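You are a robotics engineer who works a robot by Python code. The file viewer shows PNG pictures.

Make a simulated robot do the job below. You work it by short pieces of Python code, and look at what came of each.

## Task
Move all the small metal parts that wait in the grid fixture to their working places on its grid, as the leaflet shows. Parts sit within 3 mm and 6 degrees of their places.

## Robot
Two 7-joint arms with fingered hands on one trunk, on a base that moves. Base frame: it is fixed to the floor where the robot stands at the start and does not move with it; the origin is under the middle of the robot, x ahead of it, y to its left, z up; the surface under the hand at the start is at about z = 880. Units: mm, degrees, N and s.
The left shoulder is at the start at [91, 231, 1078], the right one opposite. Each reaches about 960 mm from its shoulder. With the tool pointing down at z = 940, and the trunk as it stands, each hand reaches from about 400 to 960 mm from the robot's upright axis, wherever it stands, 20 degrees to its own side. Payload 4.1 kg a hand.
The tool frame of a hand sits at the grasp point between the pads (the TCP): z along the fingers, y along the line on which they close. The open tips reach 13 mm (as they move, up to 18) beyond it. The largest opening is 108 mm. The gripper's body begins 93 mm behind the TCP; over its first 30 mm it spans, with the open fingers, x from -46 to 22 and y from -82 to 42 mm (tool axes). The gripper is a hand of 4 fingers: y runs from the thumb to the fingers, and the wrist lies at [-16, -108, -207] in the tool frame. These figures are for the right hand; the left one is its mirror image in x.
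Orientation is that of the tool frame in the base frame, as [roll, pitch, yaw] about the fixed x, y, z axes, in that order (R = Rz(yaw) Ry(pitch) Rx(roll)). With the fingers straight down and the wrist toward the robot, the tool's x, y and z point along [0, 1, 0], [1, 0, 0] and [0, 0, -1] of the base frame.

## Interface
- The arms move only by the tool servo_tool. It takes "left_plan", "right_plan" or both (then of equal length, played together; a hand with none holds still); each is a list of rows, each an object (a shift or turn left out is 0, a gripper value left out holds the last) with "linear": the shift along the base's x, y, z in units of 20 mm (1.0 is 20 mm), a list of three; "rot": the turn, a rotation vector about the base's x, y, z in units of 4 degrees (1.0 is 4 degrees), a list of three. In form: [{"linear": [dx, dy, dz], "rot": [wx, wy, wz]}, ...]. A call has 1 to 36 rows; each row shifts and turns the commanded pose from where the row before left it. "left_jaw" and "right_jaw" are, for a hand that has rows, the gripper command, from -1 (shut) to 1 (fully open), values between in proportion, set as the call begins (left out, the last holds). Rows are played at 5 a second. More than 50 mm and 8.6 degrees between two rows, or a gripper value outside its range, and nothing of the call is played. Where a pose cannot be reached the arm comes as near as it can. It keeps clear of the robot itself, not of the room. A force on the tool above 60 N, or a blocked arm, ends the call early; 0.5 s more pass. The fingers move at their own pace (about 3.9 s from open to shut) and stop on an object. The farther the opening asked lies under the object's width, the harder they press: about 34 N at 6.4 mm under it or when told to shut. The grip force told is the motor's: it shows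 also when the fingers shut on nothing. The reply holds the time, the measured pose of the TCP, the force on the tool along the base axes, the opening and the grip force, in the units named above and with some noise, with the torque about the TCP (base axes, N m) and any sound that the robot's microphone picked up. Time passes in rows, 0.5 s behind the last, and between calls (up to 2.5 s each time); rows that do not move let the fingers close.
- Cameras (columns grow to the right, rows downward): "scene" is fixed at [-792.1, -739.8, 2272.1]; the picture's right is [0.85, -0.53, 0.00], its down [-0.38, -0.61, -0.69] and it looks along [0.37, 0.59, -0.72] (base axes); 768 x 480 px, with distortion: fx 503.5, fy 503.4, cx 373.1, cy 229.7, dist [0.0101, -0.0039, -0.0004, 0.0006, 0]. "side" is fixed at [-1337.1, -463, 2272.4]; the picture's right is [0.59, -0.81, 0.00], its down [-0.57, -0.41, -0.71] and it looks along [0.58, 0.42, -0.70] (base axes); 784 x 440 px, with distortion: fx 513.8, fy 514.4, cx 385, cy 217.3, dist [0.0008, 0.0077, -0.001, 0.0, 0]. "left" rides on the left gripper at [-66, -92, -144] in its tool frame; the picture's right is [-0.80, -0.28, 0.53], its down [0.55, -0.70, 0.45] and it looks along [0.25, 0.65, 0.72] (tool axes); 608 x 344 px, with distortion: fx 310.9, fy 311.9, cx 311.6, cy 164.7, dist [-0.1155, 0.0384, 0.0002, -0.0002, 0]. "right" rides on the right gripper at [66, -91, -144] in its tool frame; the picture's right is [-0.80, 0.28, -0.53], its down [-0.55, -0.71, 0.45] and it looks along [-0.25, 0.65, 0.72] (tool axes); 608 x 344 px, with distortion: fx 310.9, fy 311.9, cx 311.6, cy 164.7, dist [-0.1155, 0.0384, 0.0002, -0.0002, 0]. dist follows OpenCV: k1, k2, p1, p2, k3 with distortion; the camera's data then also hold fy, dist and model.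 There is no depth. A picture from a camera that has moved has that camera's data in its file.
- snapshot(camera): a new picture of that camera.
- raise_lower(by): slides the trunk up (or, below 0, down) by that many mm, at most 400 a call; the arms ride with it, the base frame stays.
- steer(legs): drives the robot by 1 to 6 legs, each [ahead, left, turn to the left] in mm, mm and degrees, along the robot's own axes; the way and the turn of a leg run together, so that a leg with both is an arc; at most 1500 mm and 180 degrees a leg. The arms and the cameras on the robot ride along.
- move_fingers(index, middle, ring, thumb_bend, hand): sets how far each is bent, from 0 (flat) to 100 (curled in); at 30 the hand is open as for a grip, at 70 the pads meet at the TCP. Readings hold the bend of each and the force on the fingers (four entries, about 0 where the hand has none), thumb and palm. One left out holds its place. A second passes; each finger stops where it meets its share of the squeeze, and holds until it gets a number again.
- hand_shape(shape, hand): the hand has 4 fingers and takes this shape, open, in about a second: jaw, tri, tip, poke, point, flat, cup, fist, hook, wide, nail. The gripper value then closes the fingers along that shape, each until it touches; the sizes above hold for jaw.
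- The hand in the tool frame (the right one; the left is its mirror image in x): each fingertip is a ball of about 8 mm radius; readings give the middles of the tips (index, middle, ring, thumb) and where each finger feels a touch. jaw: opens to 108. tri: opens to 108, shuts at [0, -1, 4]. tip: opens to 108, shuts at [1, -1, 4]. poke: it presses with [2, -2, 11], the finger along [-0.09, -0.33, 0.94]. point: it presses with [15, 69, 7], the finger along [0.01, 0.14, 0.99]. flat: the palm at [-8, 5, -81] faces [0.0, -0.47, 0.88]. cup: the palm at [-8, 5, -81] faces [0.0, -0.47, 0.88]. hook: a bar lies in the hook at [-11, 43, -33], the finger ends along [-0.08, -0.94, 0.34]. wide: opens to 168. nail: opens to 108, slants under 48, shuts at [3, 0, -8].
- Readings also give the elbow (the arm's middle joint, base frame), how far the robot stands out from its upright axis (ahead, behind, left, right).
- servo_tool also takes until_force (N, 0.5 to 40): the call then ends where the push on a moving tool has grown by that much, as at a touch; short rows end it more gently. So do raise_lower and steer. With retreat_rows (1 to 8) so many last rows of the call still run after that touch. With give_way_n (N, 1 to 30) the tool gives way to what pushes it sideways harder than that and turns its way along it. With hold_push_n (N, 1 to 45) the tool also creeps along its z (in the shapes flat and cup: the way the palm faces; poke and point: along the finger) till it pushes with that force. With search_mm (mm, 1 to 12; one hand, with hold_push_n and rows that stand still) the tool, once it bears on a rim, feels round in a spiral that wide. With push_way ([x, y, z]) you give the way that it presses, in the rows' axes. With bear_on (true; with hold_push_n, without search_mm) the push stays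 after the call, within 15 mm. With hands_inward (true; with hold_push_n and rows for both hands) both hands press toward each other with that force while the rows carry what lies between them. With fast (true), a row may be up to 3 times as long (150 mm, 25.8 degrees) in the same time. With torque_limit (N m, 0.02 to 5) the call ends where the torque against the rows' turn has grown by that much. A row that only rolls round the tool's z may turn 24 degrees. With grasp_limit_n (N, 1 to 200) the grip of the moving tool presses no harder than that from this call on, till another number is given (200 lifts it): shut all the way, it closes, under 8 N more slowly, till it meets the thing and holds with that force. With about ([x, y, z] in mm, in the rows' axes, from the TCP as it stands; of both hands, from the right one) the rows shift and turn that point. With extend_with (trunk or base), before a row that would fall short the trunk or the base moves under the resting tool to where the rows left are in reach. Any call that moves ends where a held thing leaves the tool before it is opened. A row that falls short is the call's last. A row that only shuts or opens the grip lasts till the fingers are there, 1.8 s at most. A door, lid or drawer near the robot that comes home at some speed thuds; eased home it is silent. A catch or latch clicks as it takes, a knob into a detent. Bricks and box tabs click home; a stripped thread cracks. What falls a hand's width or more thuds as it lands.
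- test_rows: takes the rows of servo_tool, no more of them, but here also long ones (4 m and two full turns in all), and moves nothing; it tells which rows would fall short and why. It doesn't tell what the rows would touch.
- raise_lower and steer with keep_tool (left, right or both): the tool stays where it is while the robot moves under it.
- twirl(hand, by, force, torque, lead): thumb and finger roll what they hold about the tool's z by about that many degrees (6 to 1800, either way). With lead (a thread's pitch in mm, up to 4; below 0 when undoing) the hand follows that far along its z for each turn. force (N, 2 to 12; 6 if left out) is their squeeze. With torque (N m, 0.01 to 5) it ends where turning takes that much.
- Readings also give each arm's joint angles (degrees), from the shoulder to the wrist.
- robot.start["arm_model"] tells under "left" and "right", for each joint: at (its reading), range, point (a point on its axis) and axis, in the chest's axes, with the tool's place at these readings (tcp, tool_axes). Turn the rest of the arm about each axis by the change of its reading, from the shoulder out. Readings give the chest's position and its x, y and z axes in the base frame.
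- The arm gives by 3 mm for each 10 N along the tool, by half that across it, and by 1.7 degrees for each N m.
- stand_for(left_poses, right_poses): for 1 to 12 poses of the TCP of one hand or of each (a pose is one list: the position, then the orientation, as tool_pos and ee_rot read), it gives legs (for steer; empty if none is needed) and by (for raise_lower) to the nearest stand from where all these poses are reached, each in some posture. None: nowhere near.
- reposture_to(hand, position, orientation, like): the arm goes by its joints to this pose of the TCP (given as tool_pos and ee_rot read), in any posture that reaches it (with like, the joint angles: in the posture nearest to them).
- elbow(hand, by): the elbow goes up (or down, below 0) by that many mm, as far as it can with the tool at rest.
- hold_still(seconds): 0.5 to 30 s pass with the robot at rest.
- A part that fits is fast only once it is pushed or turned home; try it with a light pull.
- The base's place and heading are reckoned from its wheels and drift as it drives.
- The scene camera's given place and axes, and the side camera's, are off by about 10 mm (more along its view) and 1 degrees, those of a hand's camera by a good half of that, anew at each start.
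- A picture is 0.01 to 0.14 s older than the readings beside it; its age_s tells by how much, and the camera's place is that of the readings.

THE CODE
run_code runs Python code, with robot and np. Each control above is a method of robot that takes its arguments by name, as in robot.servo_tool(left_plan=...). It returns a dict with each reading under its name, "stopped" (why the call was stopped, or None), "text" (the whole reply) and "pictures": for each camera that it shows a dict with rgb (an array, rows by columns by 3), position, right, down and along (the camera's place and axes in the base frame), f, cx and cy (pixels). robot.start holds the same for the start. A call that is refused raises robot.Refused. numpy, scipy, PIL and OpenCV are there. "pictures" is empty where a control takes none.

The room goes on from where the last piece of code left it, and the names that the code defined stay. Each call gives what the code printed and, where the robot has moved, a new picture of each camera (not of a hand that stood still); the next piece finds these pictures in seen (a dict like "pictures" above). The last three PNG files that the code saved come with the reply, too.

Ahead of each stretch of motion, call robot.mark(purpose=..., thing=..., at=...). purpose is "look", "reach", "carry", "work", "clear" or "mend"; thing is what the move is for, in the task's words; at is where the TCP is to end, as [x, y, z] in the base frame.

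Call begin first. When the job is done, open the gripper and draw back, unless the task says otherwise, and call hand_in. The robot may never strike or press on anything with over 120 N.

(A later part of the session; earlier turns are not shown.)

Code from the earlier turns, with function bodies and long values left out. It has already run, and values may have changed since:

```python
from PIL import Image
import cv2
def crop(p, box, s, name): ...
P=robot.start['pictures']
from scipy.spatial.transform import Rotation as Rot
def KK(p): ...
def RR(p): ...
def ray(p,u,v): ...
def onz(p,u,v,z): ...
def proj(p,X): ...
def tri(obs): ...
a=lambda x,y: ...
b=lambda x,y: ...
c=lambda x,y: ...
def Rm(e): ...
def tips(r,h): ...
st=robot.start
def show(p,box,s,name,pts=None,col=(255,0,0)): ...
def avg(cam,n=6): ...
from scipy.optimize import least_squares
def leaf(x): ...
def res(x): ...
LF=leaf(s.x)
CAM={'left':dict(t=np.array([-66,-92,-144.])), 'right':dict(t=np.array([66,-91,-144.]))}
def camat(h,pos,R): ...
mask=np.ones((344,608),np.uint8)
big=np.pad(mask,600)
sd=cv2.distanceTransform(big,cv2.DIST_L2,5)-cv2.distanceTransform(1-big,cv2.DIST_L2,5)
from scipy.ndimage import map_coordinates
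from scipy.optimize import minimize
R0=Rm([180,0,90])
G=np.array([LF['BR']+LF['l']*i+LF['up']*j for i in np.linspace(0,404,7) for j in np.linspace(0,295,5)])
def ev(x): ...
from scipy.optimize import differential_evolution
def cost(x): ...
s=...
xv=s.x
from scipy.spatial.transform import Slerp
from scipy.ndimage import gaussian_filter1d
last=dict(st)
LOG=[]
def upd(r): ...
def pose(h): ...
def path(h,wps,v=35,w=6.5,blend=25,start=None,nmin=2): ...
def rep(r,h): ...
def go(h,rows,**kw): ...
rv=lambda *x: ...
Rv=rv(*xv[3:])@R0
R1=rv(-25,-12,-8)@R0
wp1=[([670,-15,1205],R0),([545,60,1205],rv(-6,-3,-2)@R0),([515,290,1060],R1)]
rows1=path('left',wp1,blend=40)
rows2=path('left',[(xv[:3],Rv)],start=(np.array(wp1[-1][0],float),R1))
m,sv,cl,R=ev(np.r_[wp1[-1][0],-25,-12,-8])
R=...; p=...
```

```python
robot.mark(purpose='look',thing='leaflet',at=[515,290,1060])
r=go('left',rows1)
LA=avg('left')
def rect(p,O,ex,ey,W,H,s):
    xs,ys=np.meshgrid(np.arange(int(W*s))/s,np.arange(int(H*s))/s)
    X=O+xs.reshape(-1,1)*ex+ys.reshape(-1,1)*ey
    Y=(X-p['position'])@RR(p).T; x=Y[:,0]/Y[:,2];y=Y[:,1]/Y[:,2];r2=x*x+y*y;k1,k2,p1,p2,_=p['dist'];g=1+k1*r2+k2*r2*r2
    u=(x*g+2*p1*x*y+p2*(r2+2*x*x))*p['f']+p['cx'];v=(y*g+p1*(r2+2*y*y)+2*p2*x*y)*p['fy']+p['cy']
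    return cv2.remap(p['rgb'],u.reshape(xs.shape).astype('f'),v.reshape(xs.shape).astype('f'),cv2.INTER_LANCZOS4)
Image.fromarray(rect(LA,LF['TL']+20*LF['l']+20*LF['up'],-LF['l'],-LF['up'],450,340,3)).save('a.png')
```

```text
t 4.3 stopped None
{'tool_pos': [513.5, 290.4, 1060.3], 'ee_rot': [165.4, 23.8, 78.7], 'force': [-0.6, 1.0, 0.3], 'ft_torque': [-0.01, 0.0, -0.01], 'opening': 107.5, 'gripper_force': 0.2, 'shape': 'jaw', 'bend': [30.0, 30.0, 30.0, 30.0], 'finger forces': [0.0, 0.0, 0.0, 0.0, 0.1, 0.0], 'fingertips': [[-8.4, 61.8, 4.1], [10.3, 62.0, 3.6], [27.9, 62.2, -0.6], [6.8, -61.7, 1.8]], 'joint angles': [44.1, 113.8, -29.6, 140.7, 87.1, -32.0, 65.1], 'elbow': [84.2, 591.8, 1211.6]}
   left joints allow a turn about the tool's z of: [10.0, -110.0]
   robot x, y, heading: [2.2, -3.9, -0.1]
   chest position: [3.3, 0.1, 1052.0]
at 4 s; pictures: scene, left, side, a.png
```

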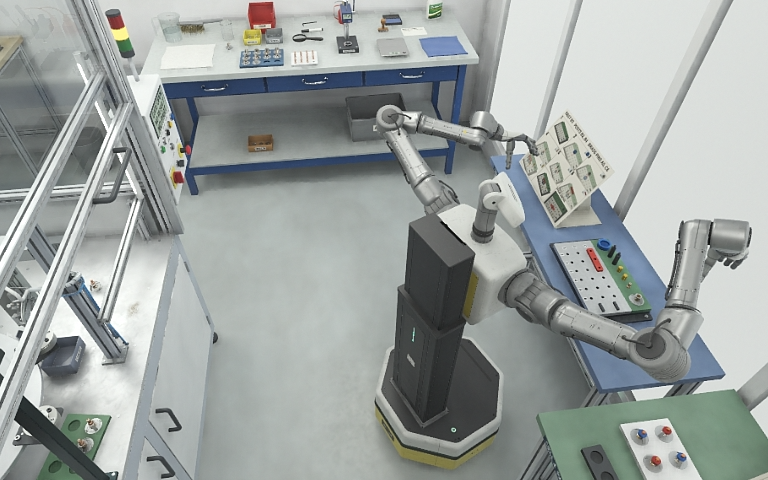

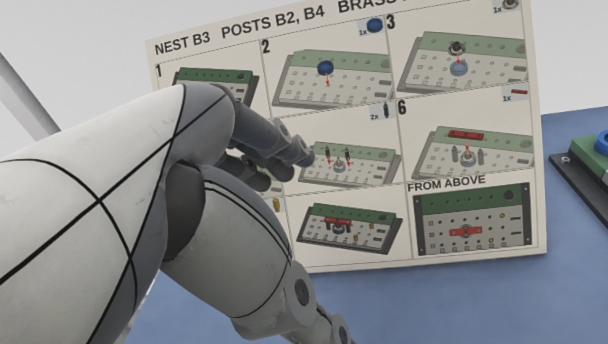

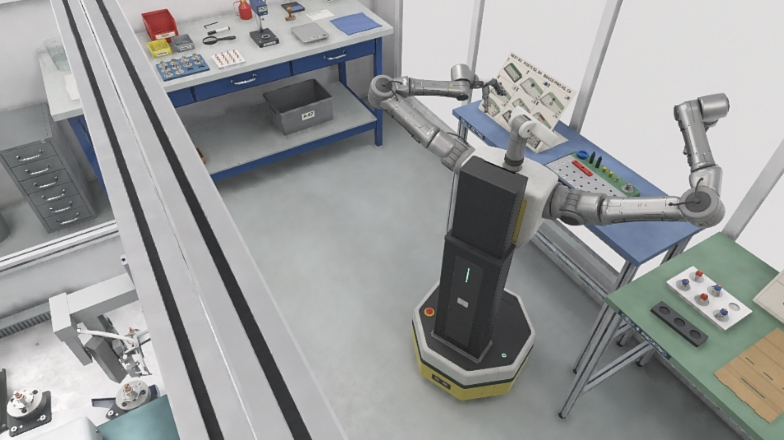

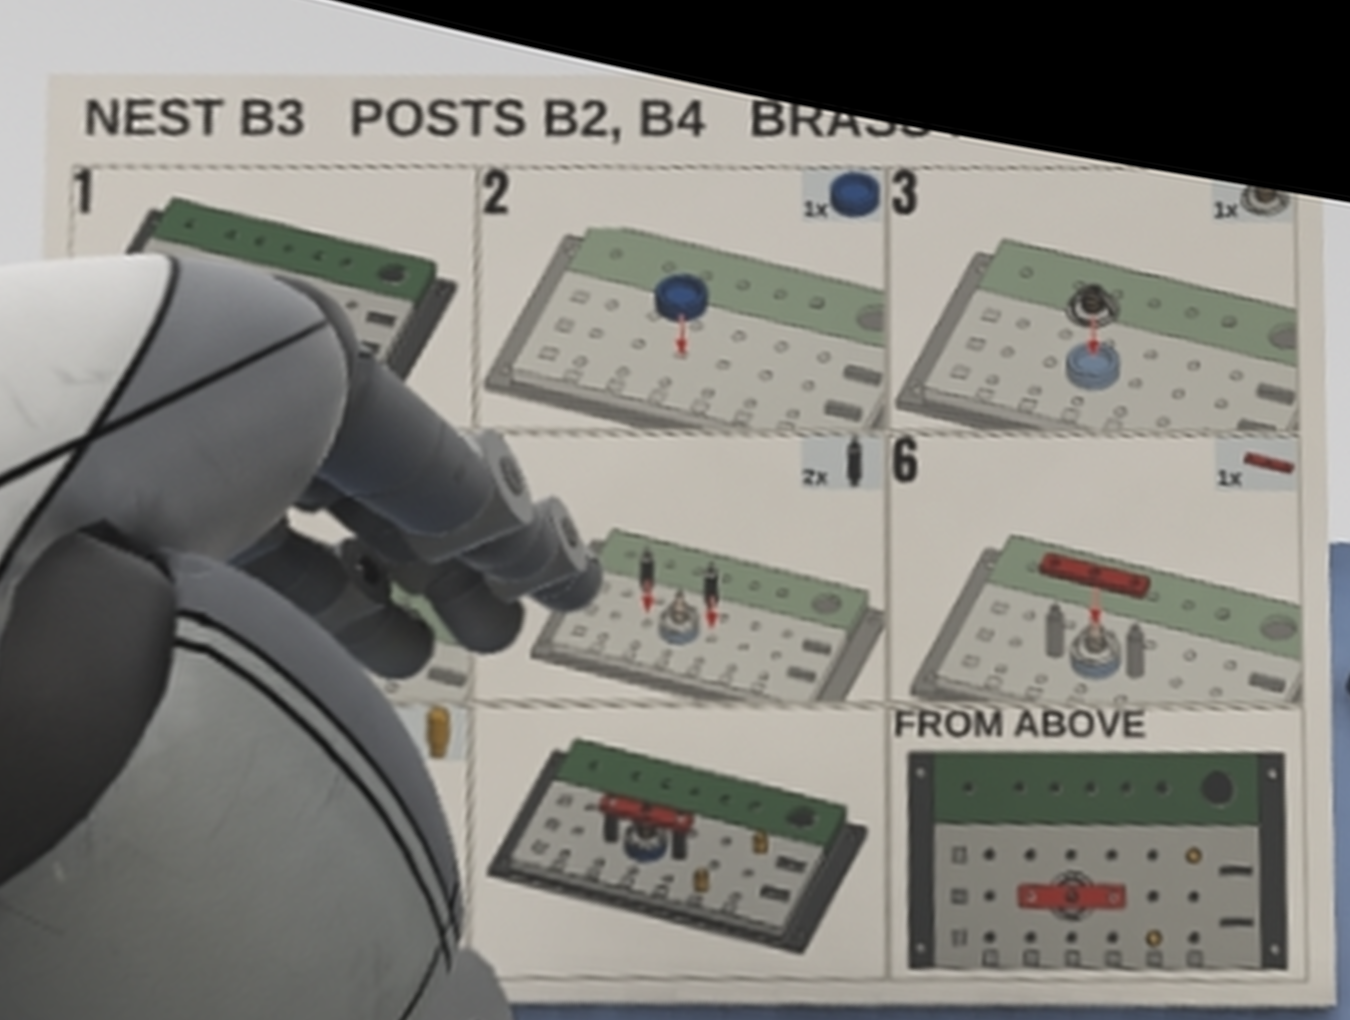

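```python
LA=avg('left',16)
O=LF['TL']+20*LF['l']+20*LF['up']
def cell(p,x,y,w,h,s): return rect(p,O-LF['l']*x/3-LF['up']*y/3,-LF['l'],-LF['up'],w/3,h/3,s)
def enh(im,g=0.7): return (255*(im/255.)**g).astype(np.uint8)
ims=[cell(LA,1000,830,150,150,10),cell(LA,1020,260,150,150,10),cell(LA,1020,545,150,150,10),cell(LA,605,530,150,150,10),cell(LA,570,760,150,150,10),cell(LA,1180,150,150,150,10)]
Image.fromarray(enh(np.vstack([np.hstack(ims[:3]),np.hstack(ims[3:])]))).save('a.png')
S1=avg('scene',12);D1=avg('side',12)
S1['cx']+=4.8;S1['cy']+=5.2
Image.fromarray(np.hstack([rect(q,O,-LF['l'],-LF['up'],450,340,2) for q in (S1,D1)])).save('b.png')
RA=avg('right',12)
show(RA,(60,170,160,280),10,'c.png')
```

```text
at 4 s; pictures: a.png, b.png, c.png
```

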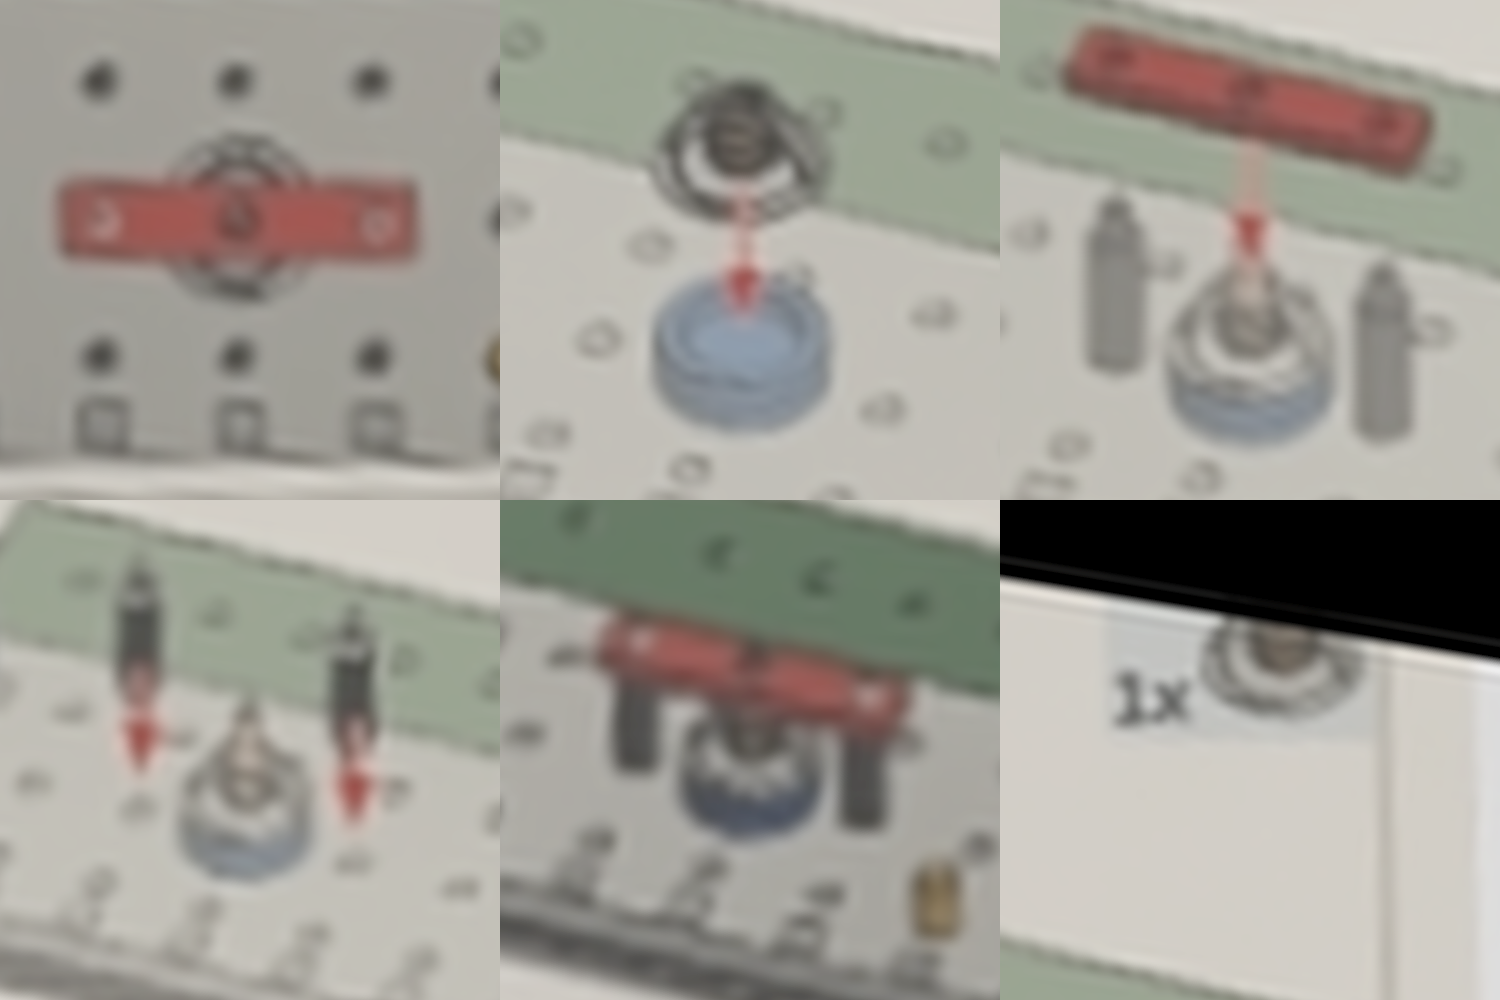

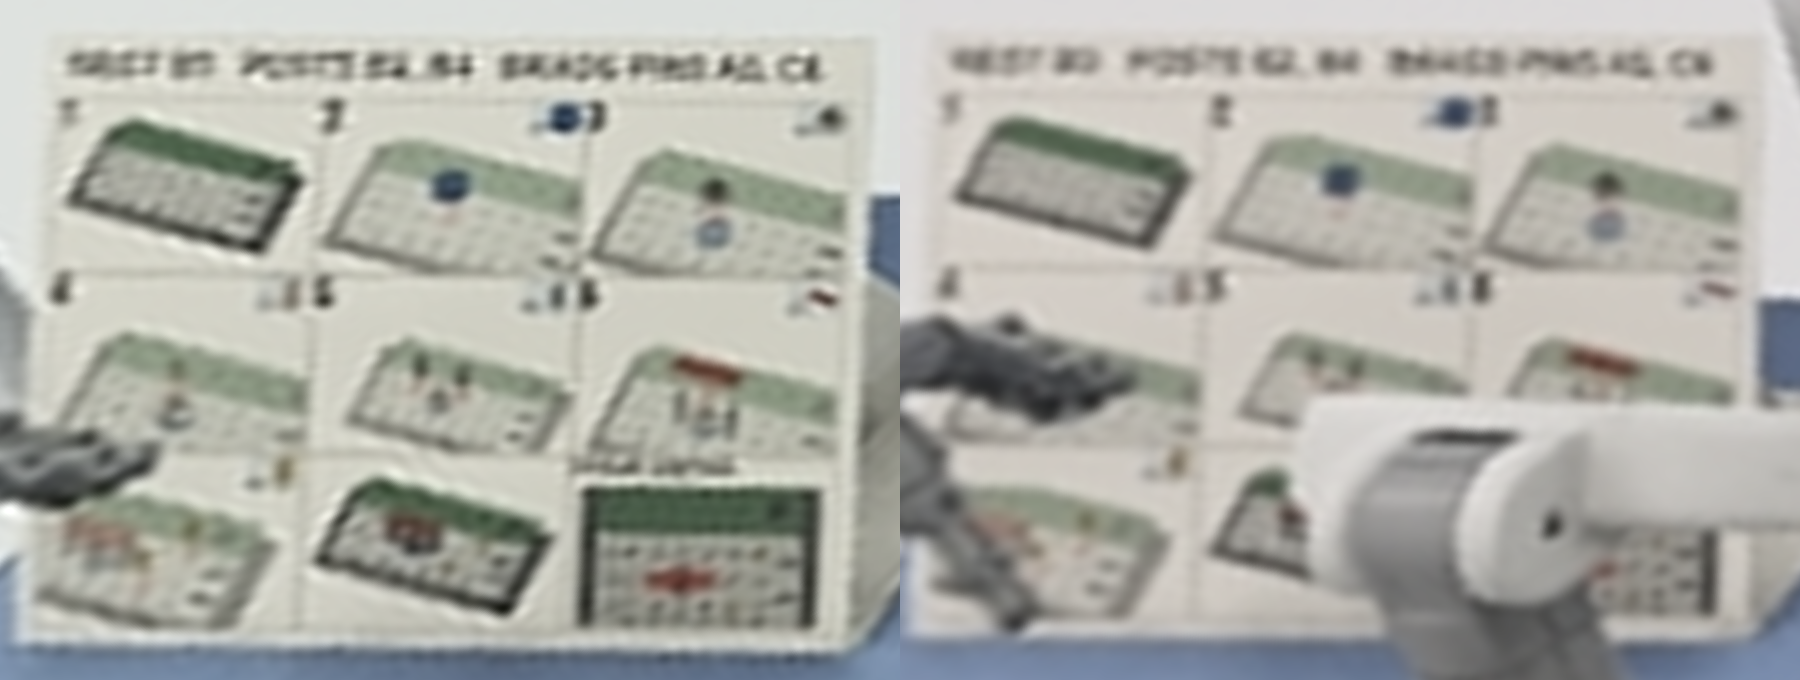

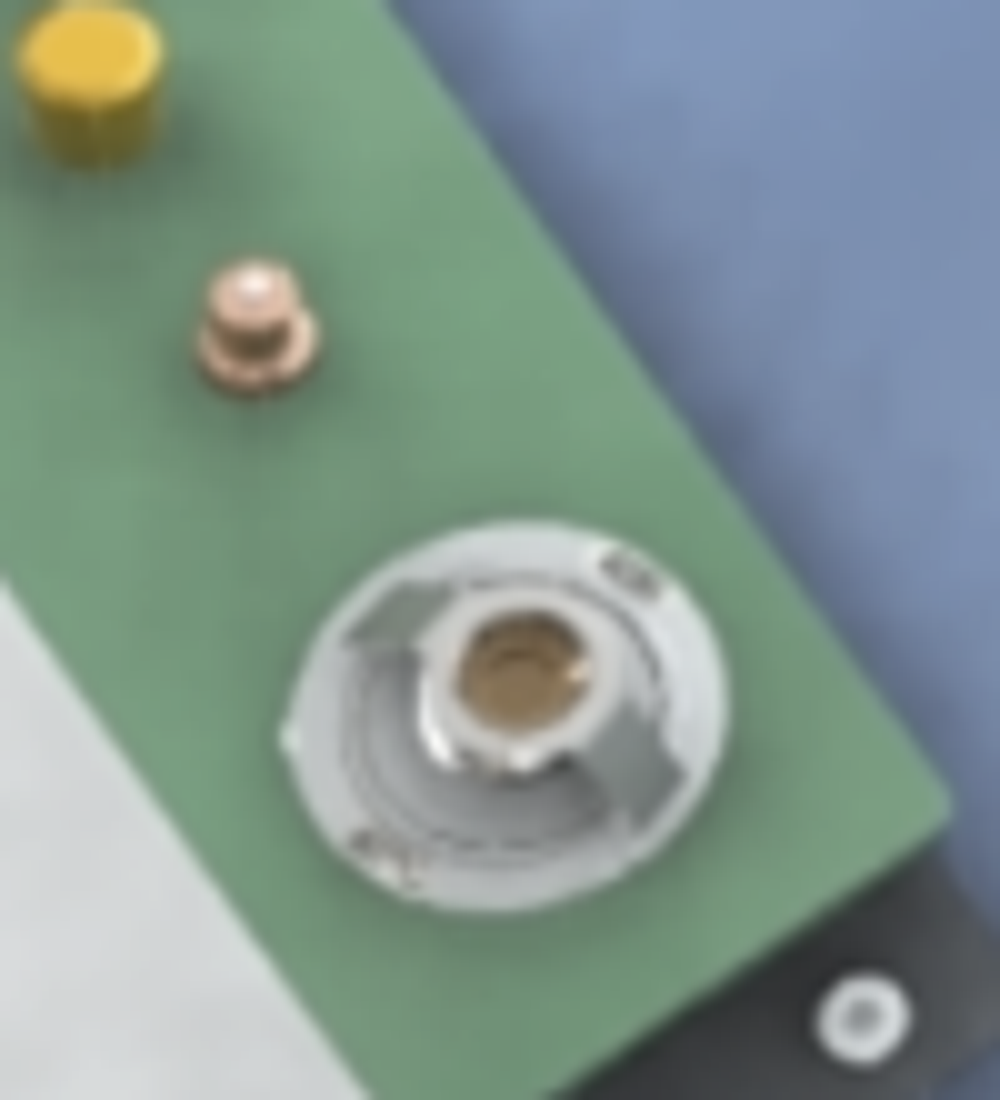

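```python
show(RA,(0,40,200,344),4,'c.png')
show(S1,(545,230,660,330),10,'a.png')
Image.fromarray(enh(cell(LA,890,735,420,250,9))).save('b.png')
```

```text
at 4 s; pictures: c.png, a.png, b.png
```

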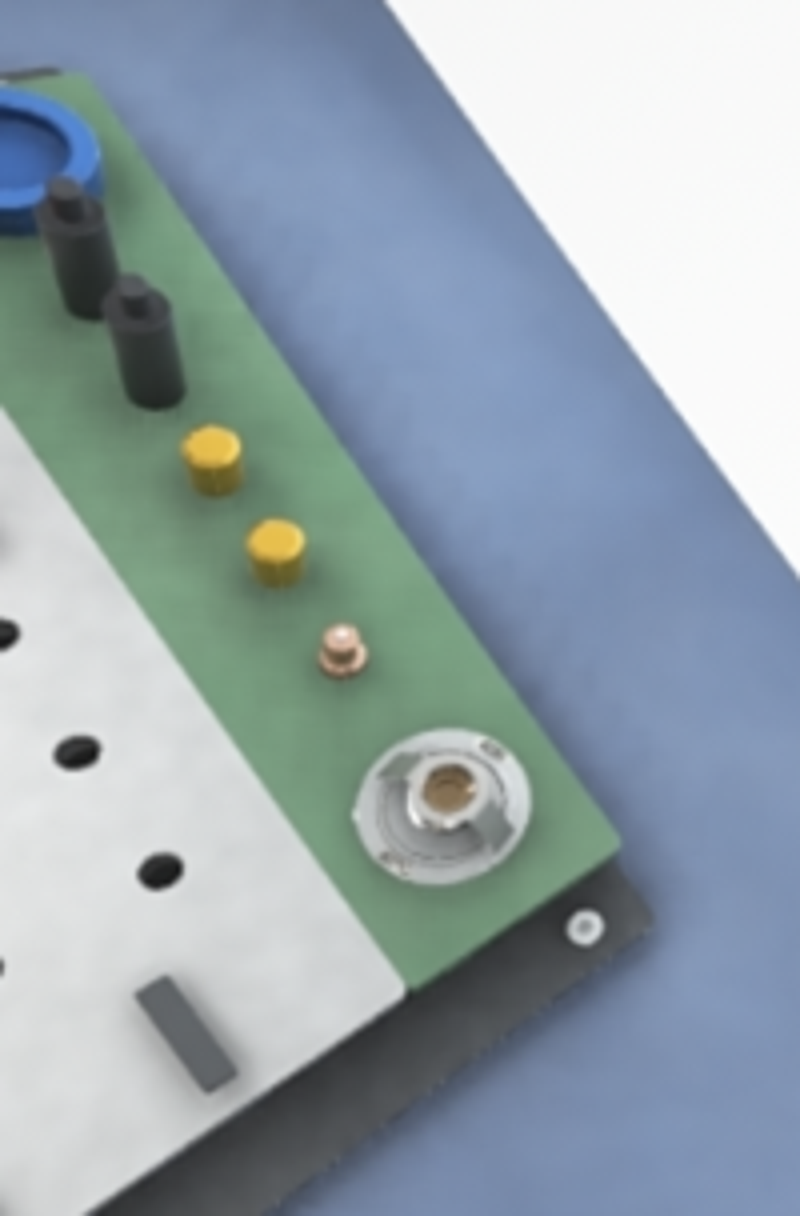

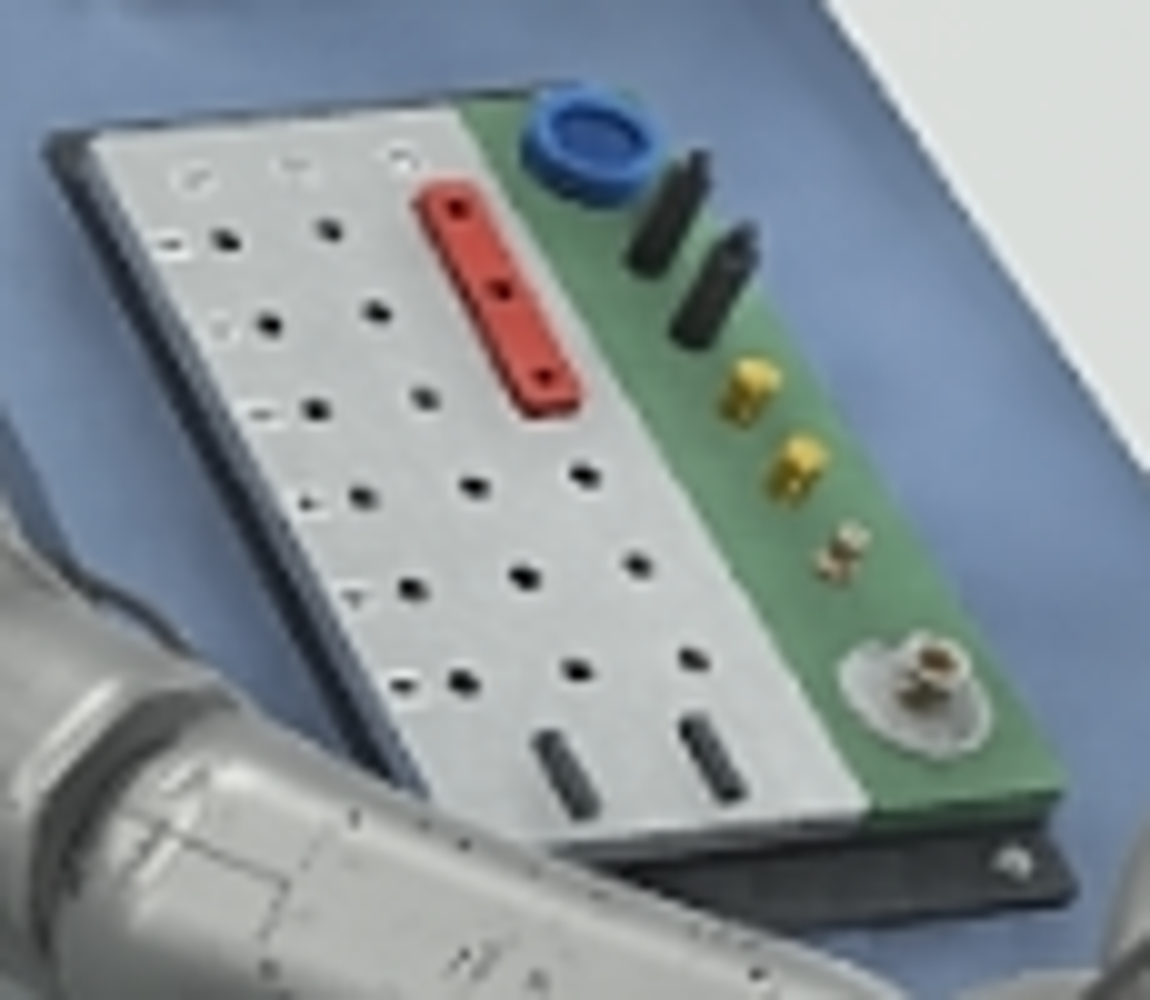

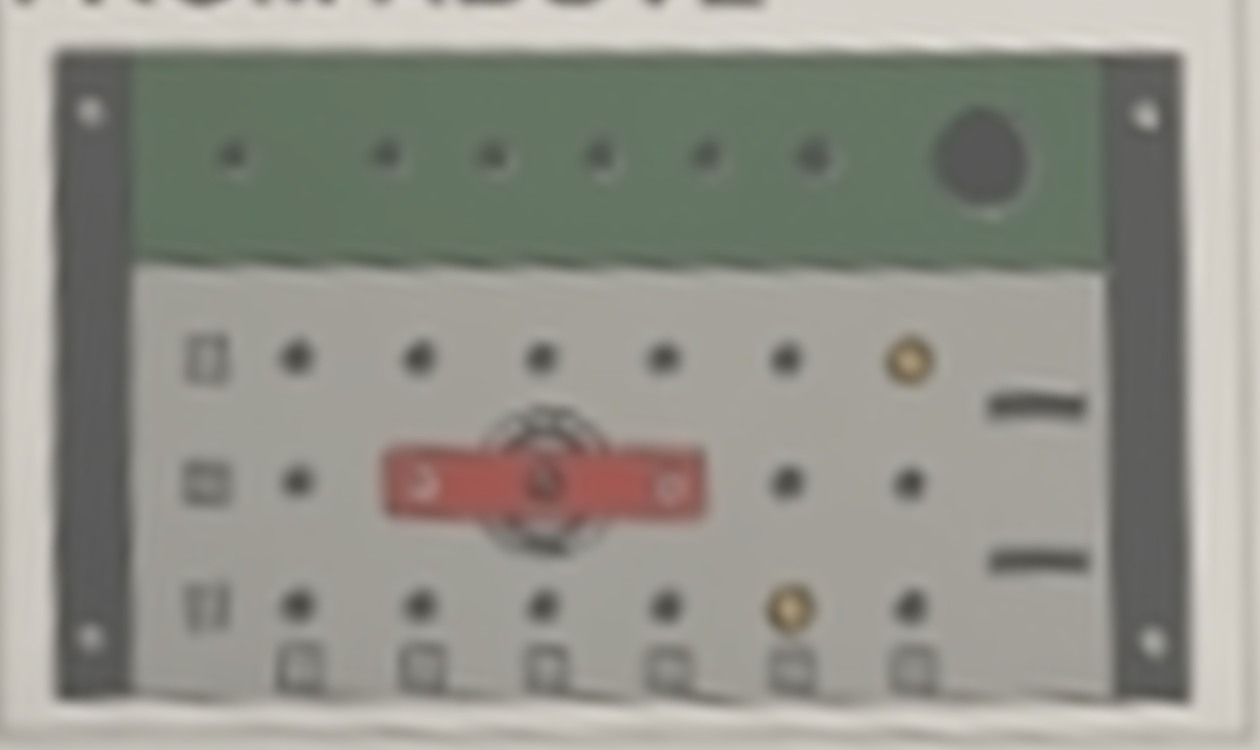

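```python
def FX(x,q):
    yw=np.radians(x[3]); E=np.array([[np.sin(yw),-np.cos(yw),0],[np.cos(yw),np.sin(yw),0],[0,0,1]])
    return np.array(x[:3])+np.array(q,float)@E
c=lambda x,y:(RA,(x+.5)/4-.5,40+(y+.5)/4-.5)
obs=[((80,40,0),c(77,753)),((120,40,0),c(160,871)),((185,70,0),c(408,994)),((185,140,0),c(622,846)),((-135,140,0),c(85,71))]
s=least_squares(lambda x:np.concatenate([proj(p,FX(x,q))[0]-[u,v] for q,(p,u,v) in obs]),[440,-175,905,-23.5]); print(s.x,s.fun); fx=s.x
F=lambda u,v,w=0: FX(fx,(u,v,w))
def toF(X):
    return np.array([(np.array(X)-F(0,0,0))@(F(*e)-F(0,0,0)) for e in np.eye(3)]).T
grid=np.array([(u,v,0) for v in (-40,0,40) for u in range(-80,121,40)],float)
def circ(u,v,w,r,n=40): return np.array([F(u+r*np.cos(t),v+r*np.sin(t),w) for t in np.linspace(0,2*np.pi,n)])
def show(p,box,s,name=None,pts=None,curves=(),col=(255,0,0),g=1):
    im=enh(np.array(Image.fromarray(p['rgb']).crop(box).resize(((box[2]-box[0])*s,(box[3]-box[1])*s),Image.BICUBIC)),g).copy()
    f=lambda X:((proj(p,X)+.5-box[:2])*s).astype(np.int32)
    if pts is not None:
        for u,v in f(pts): cv2.circle(im,(int(u),int(v)),3,col,-1)
    for cu in curves: cv2.polylines(im,[f(cu)],False,(255,0,255),1,cv2.LINE_AA)
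    if name: Image.fromarray(im).save(name)
    return im
def hgt(o,u,v):
    p,a_,b_=o; s=least_squares(lambda w:proj(p,F(u,v,w[0]))[0]-[a_,b_],[10.]); return s.x,s.fun
print(hgt(c(63,187),-50,105),hgt(c(132,284),-15,105),hgt(c(212,445),20,105),hgt(c(276,538),55,105),hgt(c(342,638),90,105),hgt(c(449,789),145,105),hgt(c(443,806),145,105))
show(RA,(0,40,200,344),4,'c.png',FX(fx,grid),[circ(145,105,2,24),circ(145,105,16,10),circ(-100,105,16,24),circ(20,105,16,8),circ(-15,105,0,8),circ(-15,105,42,8)])
show(S1,(545,230,660,330),10,'a.png',FX(fx,grid))
print(toF(LF['BR']),toF(LF['TR']),toF(pose('left')[0]),toF(pose('right')[0]),toF([91,231,1078]),toF([91,-231,1078]), toF([0,0,0]))
```

```text
[ 445.76 -168.3   911.18  -23.51] [-0.64 -0.15 -0.59  0.14  0.11 -0.32  1.09 -0.36  0.25  0.79]
(array([56.11]), array([-0.25,  0.08])) (array([55.77]), array([-0.71,  0.18])) (array([20.37]), array([-0.66,  0.14])) (array([20.99]), array([-0.7 ,  0.11])) (array([17.75]), array([-0.63,  0.05])) (array([19.64]), array([-0.5 , -0.06])) (array([0.31]), array([0.48, 0.06]))
[-244.27  -18.76  -29.18] [-244.21  122.34  236.24] [-447.65 -120.87  149.12] [256.82 148.64 276.42] [-224.63 -484.6   166.82] [ 199.02 -300.29  166.82] [  23.49 -475.89 -911.18]
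at 4 s; pictures: c.png, a.png
```

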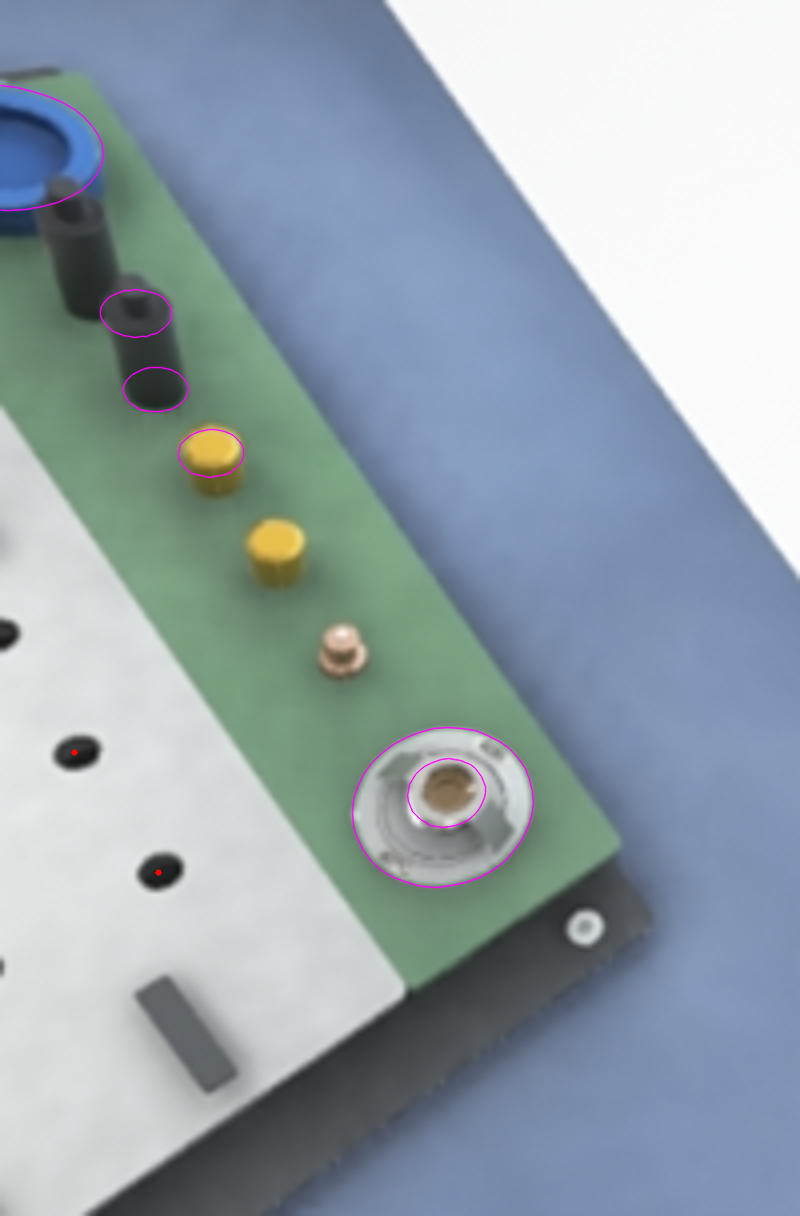

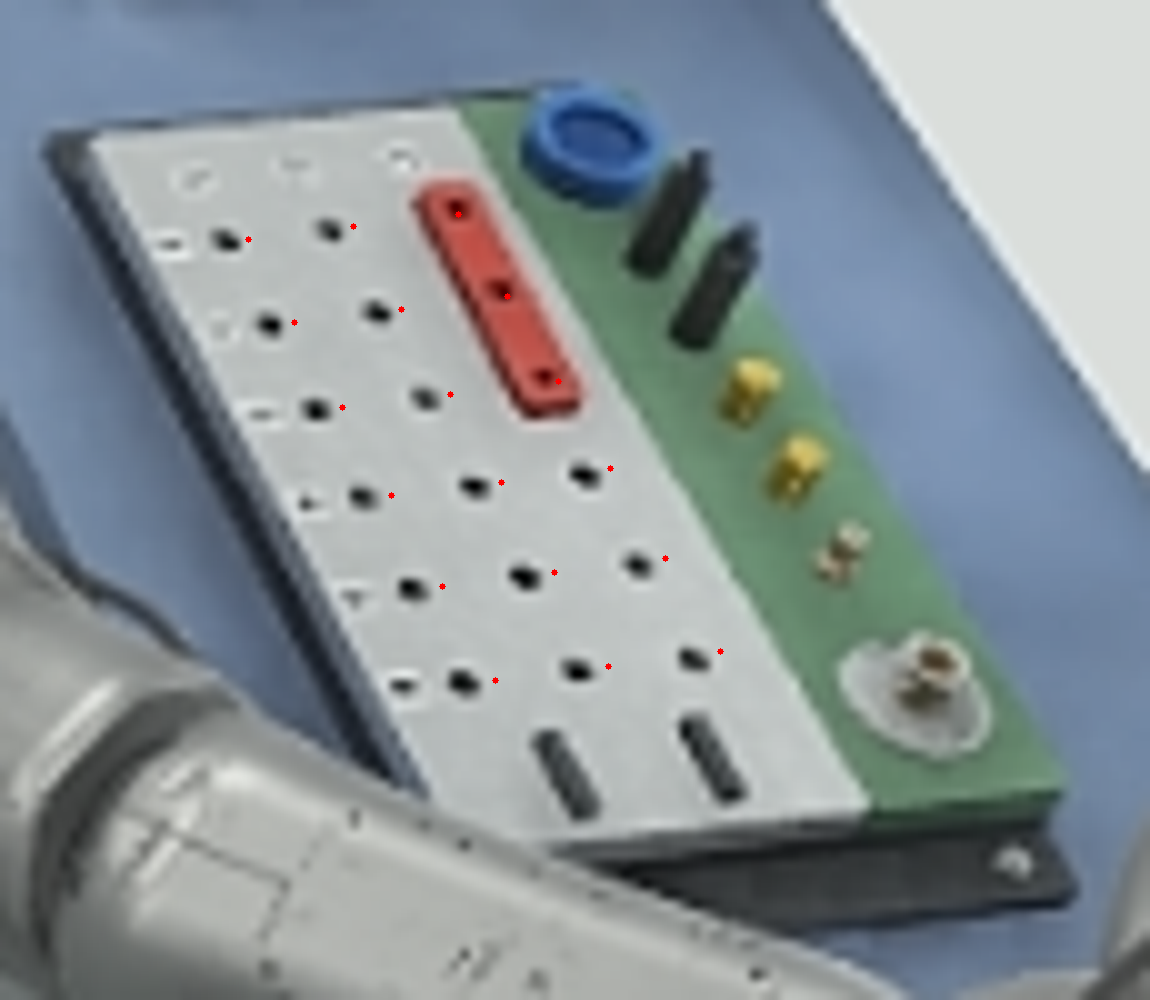

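```python
RG=Rm([180,0,90+fx[3]])
work={'nest':(-100,105,10),'B3':(0,0,10),'therm':(145,105,12),'cu':(90,105,12),'post1':(-50,105,30),'B2':(-40,0,30),'B4':(40,0,30),'bar':(-40,47,8),'B3top':(0,0,90),'A5':(80,-40,15),'A5up':(80,-40,60),'C6':(120,40,15)}
poses=[list(F(*q))+[180,0,90+fx[3]] for q in work.values()]
print(robot.stand_for(right_poses=poses))
p,R=pose('right')
def onerow(h,X,Rt):
    p,R=pose(h); return [{'linear':((X-p)/20).tolist(),'rot':(Rot.from_matrix(Rt@R.T).as_rotvec(degrees=True)/4).tolist()}]
for k,q in work.items(): print(k,F(*q),robot.test_rows(right_plan=onerow('right',F(*q),RG))['text'].split('right fingertips')[0])
```

```text
{'stopped': None, 'text': 'legs: []\nby: -100.0', 'legs': [], 'by': -100.0, 'pictures': {}}
nest [ 581.93 -118.49  921.18] right hand would fall short: row 1 (row 1: joint 1, 2 at its end (1 is at the shoulder); short by 90.0 mm and 5.0 degrees; another posture of the arm reaches the last pose; with extend_with the robot looks for a place from which the rows are in reach)

B3 [ 445.76 -168.3   921.18] right hand would fall short: row 1 (row 1: joint 4 at its end (1 is at the shoulder); short by 170.0 mm and 10.0 degrees; another posture of the arm reaches the last pose; with extend_with the robot looks for a place from which the rows are in reach)

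therm [ 484.19 -343.15  923.18] every row is in reach

cu [ 506.13 -292.72  923.18] every row is in reach

post1 [ 561.98 -164.34  941.18] right hand would fall short: row 1 (row 1: joint 1, 2 at its end (1 is at the shoulder); short by 37.0 mm and 2.0 degrees; another posture of the arm reaches the last pose; with extend_with the robot looks for a place from which the rows are in reach)

B2 [ 461.71 -131.62  941.18] right hand would fall short: row 1 (row 1: joint 1, 4 at its end (1 is at the shoulder); short by 138.0 mm and 8.0 degrees; another posture of the arm reaches the last pose; with extend_with the robot looks for a place from which the rows are in reach)

B4 [ 429.8  -204.98  941.18] right hand would fall short: row 1 (row 1: joint 4 at its end (1 is at the shoulder); short by 153.0 mm and 10.0 degrees; another posture of the arm reaches the last pose; with extend_with the robot looks for a place from which the rows are in reach)

bar [ 504.81 -150.37  919.18] right hand would fall short: row 1 (row 1: joint 1, 2 at its end (1 is at the shoulder); short by 37.0 mm and 2.0 degrees; another posture of the arm reaches the last pose; with extend_with the robot looks for a place from which the rows are in reach)

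B3top [ 445.76 -168.3  1001.18] right hand would fall short: row 1 (row 1: joint 4 at its end (1 is at the shoulder); short by 85.0 mm and 6.0 degrees; another posture of the arm reaches the last pose; with extend_with the robot looks for a place from which the rows are in reach)

A5 [ 377.16 -225.7   926.18] right hand would fall short: row 1 (row 1: joint 4 at its end (1 is at the shoulder); short by 191.0 mm and 12.0 degrees; another posture of the arm reaches the last pose; with extend_with the robot looks for a place from which the rows are in reach)

A5up [ 377.16 -225.7   971.18] right hand would fall short: row 1 (row 1: joint 4 at its end (1 is at the shoulder); short by 164.0 mm and 11.0 degrees; another posture of the arm reaches the last pose; with extend_with the robot looks for a place from which the rows are in reach)

C6 [ 434.56 -294.3   926.18] right hand would fall short: row 1 (row 1: joint 4 at its end (1 is at the shoulder); short by 119.0 mm and 9.0 degrees; another posture of the arm reaches the last pose; with extend_with the robot looks for a place from which the rows are in reach)
at 4 s; pictures: scene, side
```

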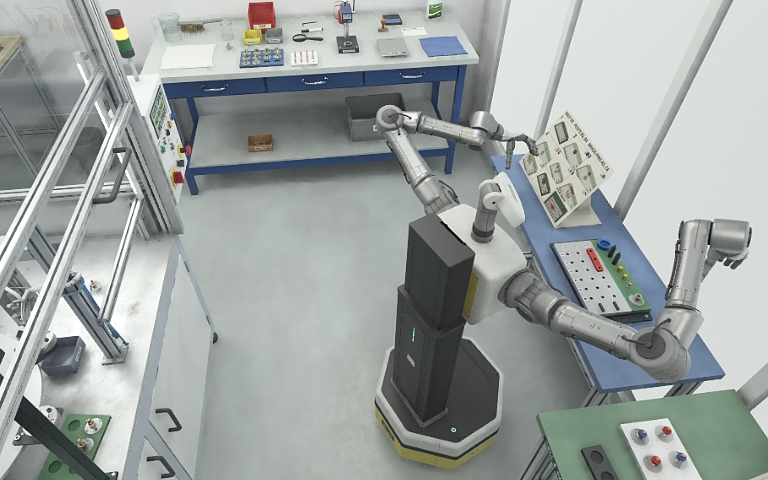

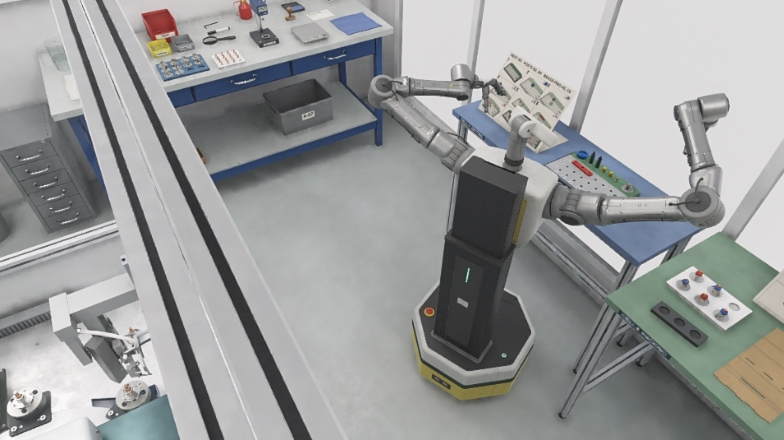

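```python
AM=st['arm_model']
def fk(h,q):
    m=AM[h]; R=np.eye(3); t=np.zeros(3); pts=[]; axs=[]
    for i in range(7):
        pt=np.array(m['point'][i]); ax=np.array(m['axis'][i]); pts.append(R@pt+t); axs.append(R@ax)
        Ri=cv2.Rodrigues(ax*np.radians(q[i]-m['at'][i]))[0]; t=t+R@(pt-Ri@pt); R=R@Ri
    return R@np.array(m['tcp'])+t, R@np.array(m['tool_axes']).T, np.array(pts), np.array(axs)
print(fk('left',last['left_joint angles'])[0]+last['chest position'],last['left_tool_pos'])
def ik(h,X,Rt,base,q0):
    Rb=rv(0,0,base[2]); Xc=Rb.T@(X-np.array([base[0],base[1],1052+base[3]])); Rc=Rb.T@Rt
    rg=np.array(AM[h]['range']); mid=rg.mean(1); hw=(rg[:,1]-rg[:,0])/2
    def f(q):
        p,R,_,_=fk(h,q); return np.r_[p-Xc,Rot.from_matrix(R@Rc.T).as_rotvec()*300,((q-mid)/hw)**3*1.0]
    s=least_squares(f,np.clip(q0,rg[:,0]+1,rg[:,1]-1),bounds=(rg[:,0],rg[:,1]),max_nfev=150)
    return s.x,np.linalg.norm(s.fun[:6]),np.minimum(s.x-rg[:,0],rg[:,1]-s.x).min(),fk(h,s.x)[2]@Rb.T+[base[0],base[1],1052+base[3]]
print('machine floor',onz(S1,215,342,0),onz(S1,196,478,0),'top',onz(S1,175,237,900),onz(S1,125,478,900))
print('green table',onz(S1,538,415,850),onz(S1,735,390,850),' blue front edge',toF(onz(S1,600,391,880)),toF(onz(S1,492,157,880)),'back',toF(onz(S1,724,376,880)))
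for base in [(-150,0,0,0),(-220,0,0,0),(-150,100,0,0),(-200,100,0,0),(-150,150,-23,0),(-200,0,0,100),(-200,60,0,100)]:
    print(base)
    for k in ['nest','therm','B2','A5']:
        q,e,mg,pts=ik('right',F(*work[k]),RG,base,last['right_joint angles']); print('  ',k,q.round(),round(e,1),round(mg),pts[3].round())
```

```text
[ 510.97  291.85 1062.94] [513.5, 290.4, 1060.3]
machine floor [-755.97  907.09    0.  ] [-1052.98   304.46     0.  ] top [-741.61  774.43  900.  ] [-1104.2    -11.58   900.  ]
green table [ -56.91 -445.89  850.  ] [ 500.53 -702.92  850.  ]  blue front edge [ 424.24 -154.59  -31.18] [-709.59 -124.66  -31.18] back [433.83 234.95 -31.18]
(-150, 0, 0, 0)
   nest [-66. 147.  67. 117.  63. -53. 107.] 143.2 0 [ 145. -468. 1241.]
   therm [-54. 144.  44. 116.  69. -50.  98.] 0.0 3 [ 110. -478. 1271.]
   B2 [-66. 147.  74. 127.  68. -68. 111.] 70.7 0 [ 145. -466. 1244.]
   A5 [-51. 146.  53. 137.  67. -65. 119.] 0.0 1 [ 113. -460. 1288.]
(-220, 0, 0, 0)
   nest [-66. 147.  64. 112.  62. -47. 105.] 185.4 0 [  75. -468. 1240.]
   therm [-66. 147.  57. 102.  72. -51.  89.] 11.4 0 [  75. -471. 1236.]
   B2 [-66. 147.  70. 120.  67. -60. 107.] 103.3 0 [  75. -467. 1243.]
   A5 [-66. 147.  68. 125.  67. -69. 109.] 6.2 0 [  75. -468. 1241.]
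(-150, 100, 0, 0)
   nest [-66. 147.  63. 111.  66. -53. 100.] 86.8 0 [ 145. -369. 1239.]
   therm [ 71.  89. -70. 117.  62. -70.  76.] 0.0 27 [  79. -483. 1135.]
   B2 [-66. 147.  69. 121.  69. -69. 105.] 5.7 0 [ 145. -367. 1242.]
   A5 [-42. 134.  37. 137.  63. -58. 107.] 0.0 7 [  49. -415. 1278.]
(-200, 100, 0, 0)
   nest [-66. 147.  61. 107.  65. -48.  98.] 120.0 0 [  95. -369. 1238.]
   therm [ 75.  83. -74. 107.  62. -69.  73.] 0.0 37 [  70. -465. 1129.]
   B2 [-66. 147.  67. 116.  69. -63. 101.] 32.3 0 [  95. -368. 1241.]
   A5 [-48. 140.  41. 128.  66. -55. 104.] 0.0 7 [  31. -394. 1279.]
(-150, 150, -23, 0)
   nest [-66. 147.  68. 119.  55. -37.  98.] 247.9 0 [ -61. -396. 1241.]
   therm [-66. 147.  60. 106.  67. -36.  78.] 102.3 0 [ -62. -398. 1238.]
   B2 [-66. 147.  72. 124.  61. -47.  96.] 147.5 0 [ -61. -394. 1243.]
   A5 [-66. 147.  68. 123.  63. -51.  92.] 49.7 0 [ -61. -396. 1241.]
(-200, 0, 0, 100)
   nest [-66. 147.  55. 116.  52. -42. 115.] 204.9 0 [  95. -472. 1335.]
   therm [ 68.  71. -77. 112.  48. -72.  89.] 0.0 32 [ 121. -537. 1172.]
   B2 [-66. 147.  58. 125.  55. -52. 118.] 123.6 0 [  95. -471. 1337.]
   A5 [-66. 147.  51. 131.  50. -58. 123.] 35.2 0 [  95. -473. 1334.]
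(-200, 60, 0, 100)
   nest [-66. 147.  52. 113.  53. -40. 112.] 173.3 0 [  95. -413. 1334.]
   therm [ 63.  76. -72. 109.  49. -68.  82.] 0.0 35 [  92. -498. 1167.]
   B2 [-66. 147.  55. 122.  55. -51. 115.] 87.5 0 [  95. -412. 1335.]
   A5 [ 70.  75. -82. 134.  44. -82. 106.] 0.0 10 [ 103. -490. 1190.]
at 4 s; pictures: none, as the robot has not moved
```

```python
qg=[85,55,-70,110,55,-75,80]
for base in [(0,0,0,0),(-120,0,0,0),(-180,0,0,0),(-240,0,0,0),(-180,80,0,0),(-180,80,-20,0)]:
    print(base)
    for k in ['nest','therm','B2','B3top','A5','A5up']:
        q,e,mg,pts=ik('right',F(*work[k]),RG,base,qg); print('  ',k,q.round(),round(e,1),round(mg),toF(pts[3]).round(),toF(pts[5]).round())
```

```text
(0, 0, 0, 0)
   nest [106.  56. -98. 131.  67. -84. 123.] 0.0 13 [242.  49. 312.] [-84.  -3. 217.]
   therm [  33.   66.  -13.  144.   56. -115.   80.] 17.2 0 [446. -27.  39.] [160.  18. 223.]
   B2 [  85.   53.  -63.  144.   76. -115.  127.] 32.5 0 [251.  75. 208.] [-53. -81. 247.]
   B3top [  89.   62.  -54.  144.   89. -115.  121.] 39.1 0 [299.  57. 252.] [-13. -73. 317.]
   A5 [  73.   66.  -47.  144.   86. -115.  112.] 119.1 0 [353.  49. 182.] [ 27. -22. 266.]
   A5up [  81.   70.  -44.  144.   97. -115.  113.] 106.0 0 [361.  39. 232.] [ 39. -41. 323.]
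(-120, 0, 0, 0)
   nest [100.  49. -94. 107.  66. -80. 106.] 0.0 35 [252. -45. 274.] [-84.  -3. 217.]
   therm [ 81.  84. -80. 129.  59. -78.  92.] 0.0 15 [ 483. -119.  240.] [161.  -3. 219.]
   B2 [108.  59. -97. 131.  69. -84. 120.] 0.0 13 [306. -68. 323.] [ -24. -108.  237.]
   B3top [114.  67. -95. 134.  77. -85. 114.] 0.0 10 [355. -96. 354.] [  16. -108.  297.]
   A5 [  62.   63.  -46.  144.   62. -115.  105.] 22.1 0 [405. -64. 121.] [  85. -124.  227.]
   A5up [  69.   66.  -44.  144.   71. -115.  106.] 15.8 0 [407. -63. 166.] [  88. -131.  273.]
(-180, 0, 0, 0)
   nest [ 97.  44. -91.  92.  66. -78.  97.] 0.0 37 [245. -95. 251.] [-84.  -3. 217.]
   therm [ 83.  78. -81. 117.  60. -75.  88.] 0.0 27 [ 472. -148.  235.] [161.  -3. 219.]
   B2 [104.  56. -96. 120.  68. -82. 112.] 0.0 24 [ 313. -113.  305.] [ -24. -108.  237.]
   B3top [110.  63. -95. 122.  75. -83. 107.] 0.0 22 [ 356. -136.  339.] [  16. -108.  297.]
   A5 [ 98.  74. -93. 139.  62. -85. 113.] 0.0 5 [ 434. -141.  284.] [  96. -148.  222.]
   A5up [105.  75. -93. 138.  70. -85. 110.] 0.0 6 [ 436. -155.  315.] [  96. -148.  267.]
(-240, 0, 0, 0)
   nest [ 94.  37. -88.  75.  66. -76.  86.] 0.0 39 [ 227. -150.  224.] [-84.  -3. 217.]
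   therm [ 84.  71. -82. 104.  62. -73.  82.] 0.0 40 [ 456. -180.  226.] [161.  -3. 219.]
   B2 [102.  51. -94. 107.  68. -80. 104.] 0.0 35 [ 312. -159.  286.] [ -24. -108.  237.]
   B3top [107.  58. -94. 110.  74. -81. 100.] 0.0 34 [ 352. -178.  323.] [  16. -108.  297.]
   A5 [ 95.  69. -91. 128.  62. -82. 107.] 0.0 16 [ 434. -182.  273.] [  96. -148.  222.]
   A5up [102.  71. -92. 127.  69. -82. 104.] 0.0 17 [ 435. -194.  304.] [  96. -148.  267.]
(-180, 80, 0, 0)
   nest [ 93.  53. -89.  96.  64. -76.  92.] 0.0 39 [ 236. -126.  240.] [-84.  -3. 217.]
   therm [ 75.  84. -75. 113.  61. -70.  77.] 0.0 31 [ 438. -206.  223.] [161.  -3. 219.]
   B2 [ 98.  66. -92. 123.  65. -81. 105.] 0.0 21 [ 313. -154.  283.] [ -24. -108.  237.]
   B3top [104.  73. -91. 124.  72. -82.  98.] 0.0 20 [ 352. -181.  313.] [  16. -108.  297.]
   A5 [ 86.  85. -83. 139.  60. -82. 101.] 0.0 5 [ 432. -209.  254.] [  96. -148.  222.]
   A5up [ 94.  86. -85. 137.  67. -83.  98.] 0.0 7 [ 432. -219.  282.] [  96. -148.  267.]
(-180, 80, -20, 0)
   nest [ 98.  21. -85.  70.  66. -72.  79.] 0.0 43 [ 202. -193.  217.] [-84.  -3. 217.]
   therm [ 88.  53. -81.  95.  63. -69.  72.] 0.0 46 [ 418. -231.  215.] [161.  -3. 219.]
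   B2 [103.  38. -90. 104.  67. -75.  97.] 0.0 40 [ 302. -209.  281.] [ -24. -108.  237.]
   B3top [108.  45. -89. 107.  73. -75.  92.] 0.0 37 [ 337. -231.  320.] [  16. -108.  297.]
   A5 [ 96.  56. -89. 123.  61. -76.  97.] 0.0 21 [ 423. -245.  265.] [  96. -148.  222.]
   A5up [102.  58. -88. 122.  68. -76.  95.] 0.0 22 [ 421. -256.  300.] [  96. -148.  267.]
at 4 s; pictures: none, as the robot has not moved
```

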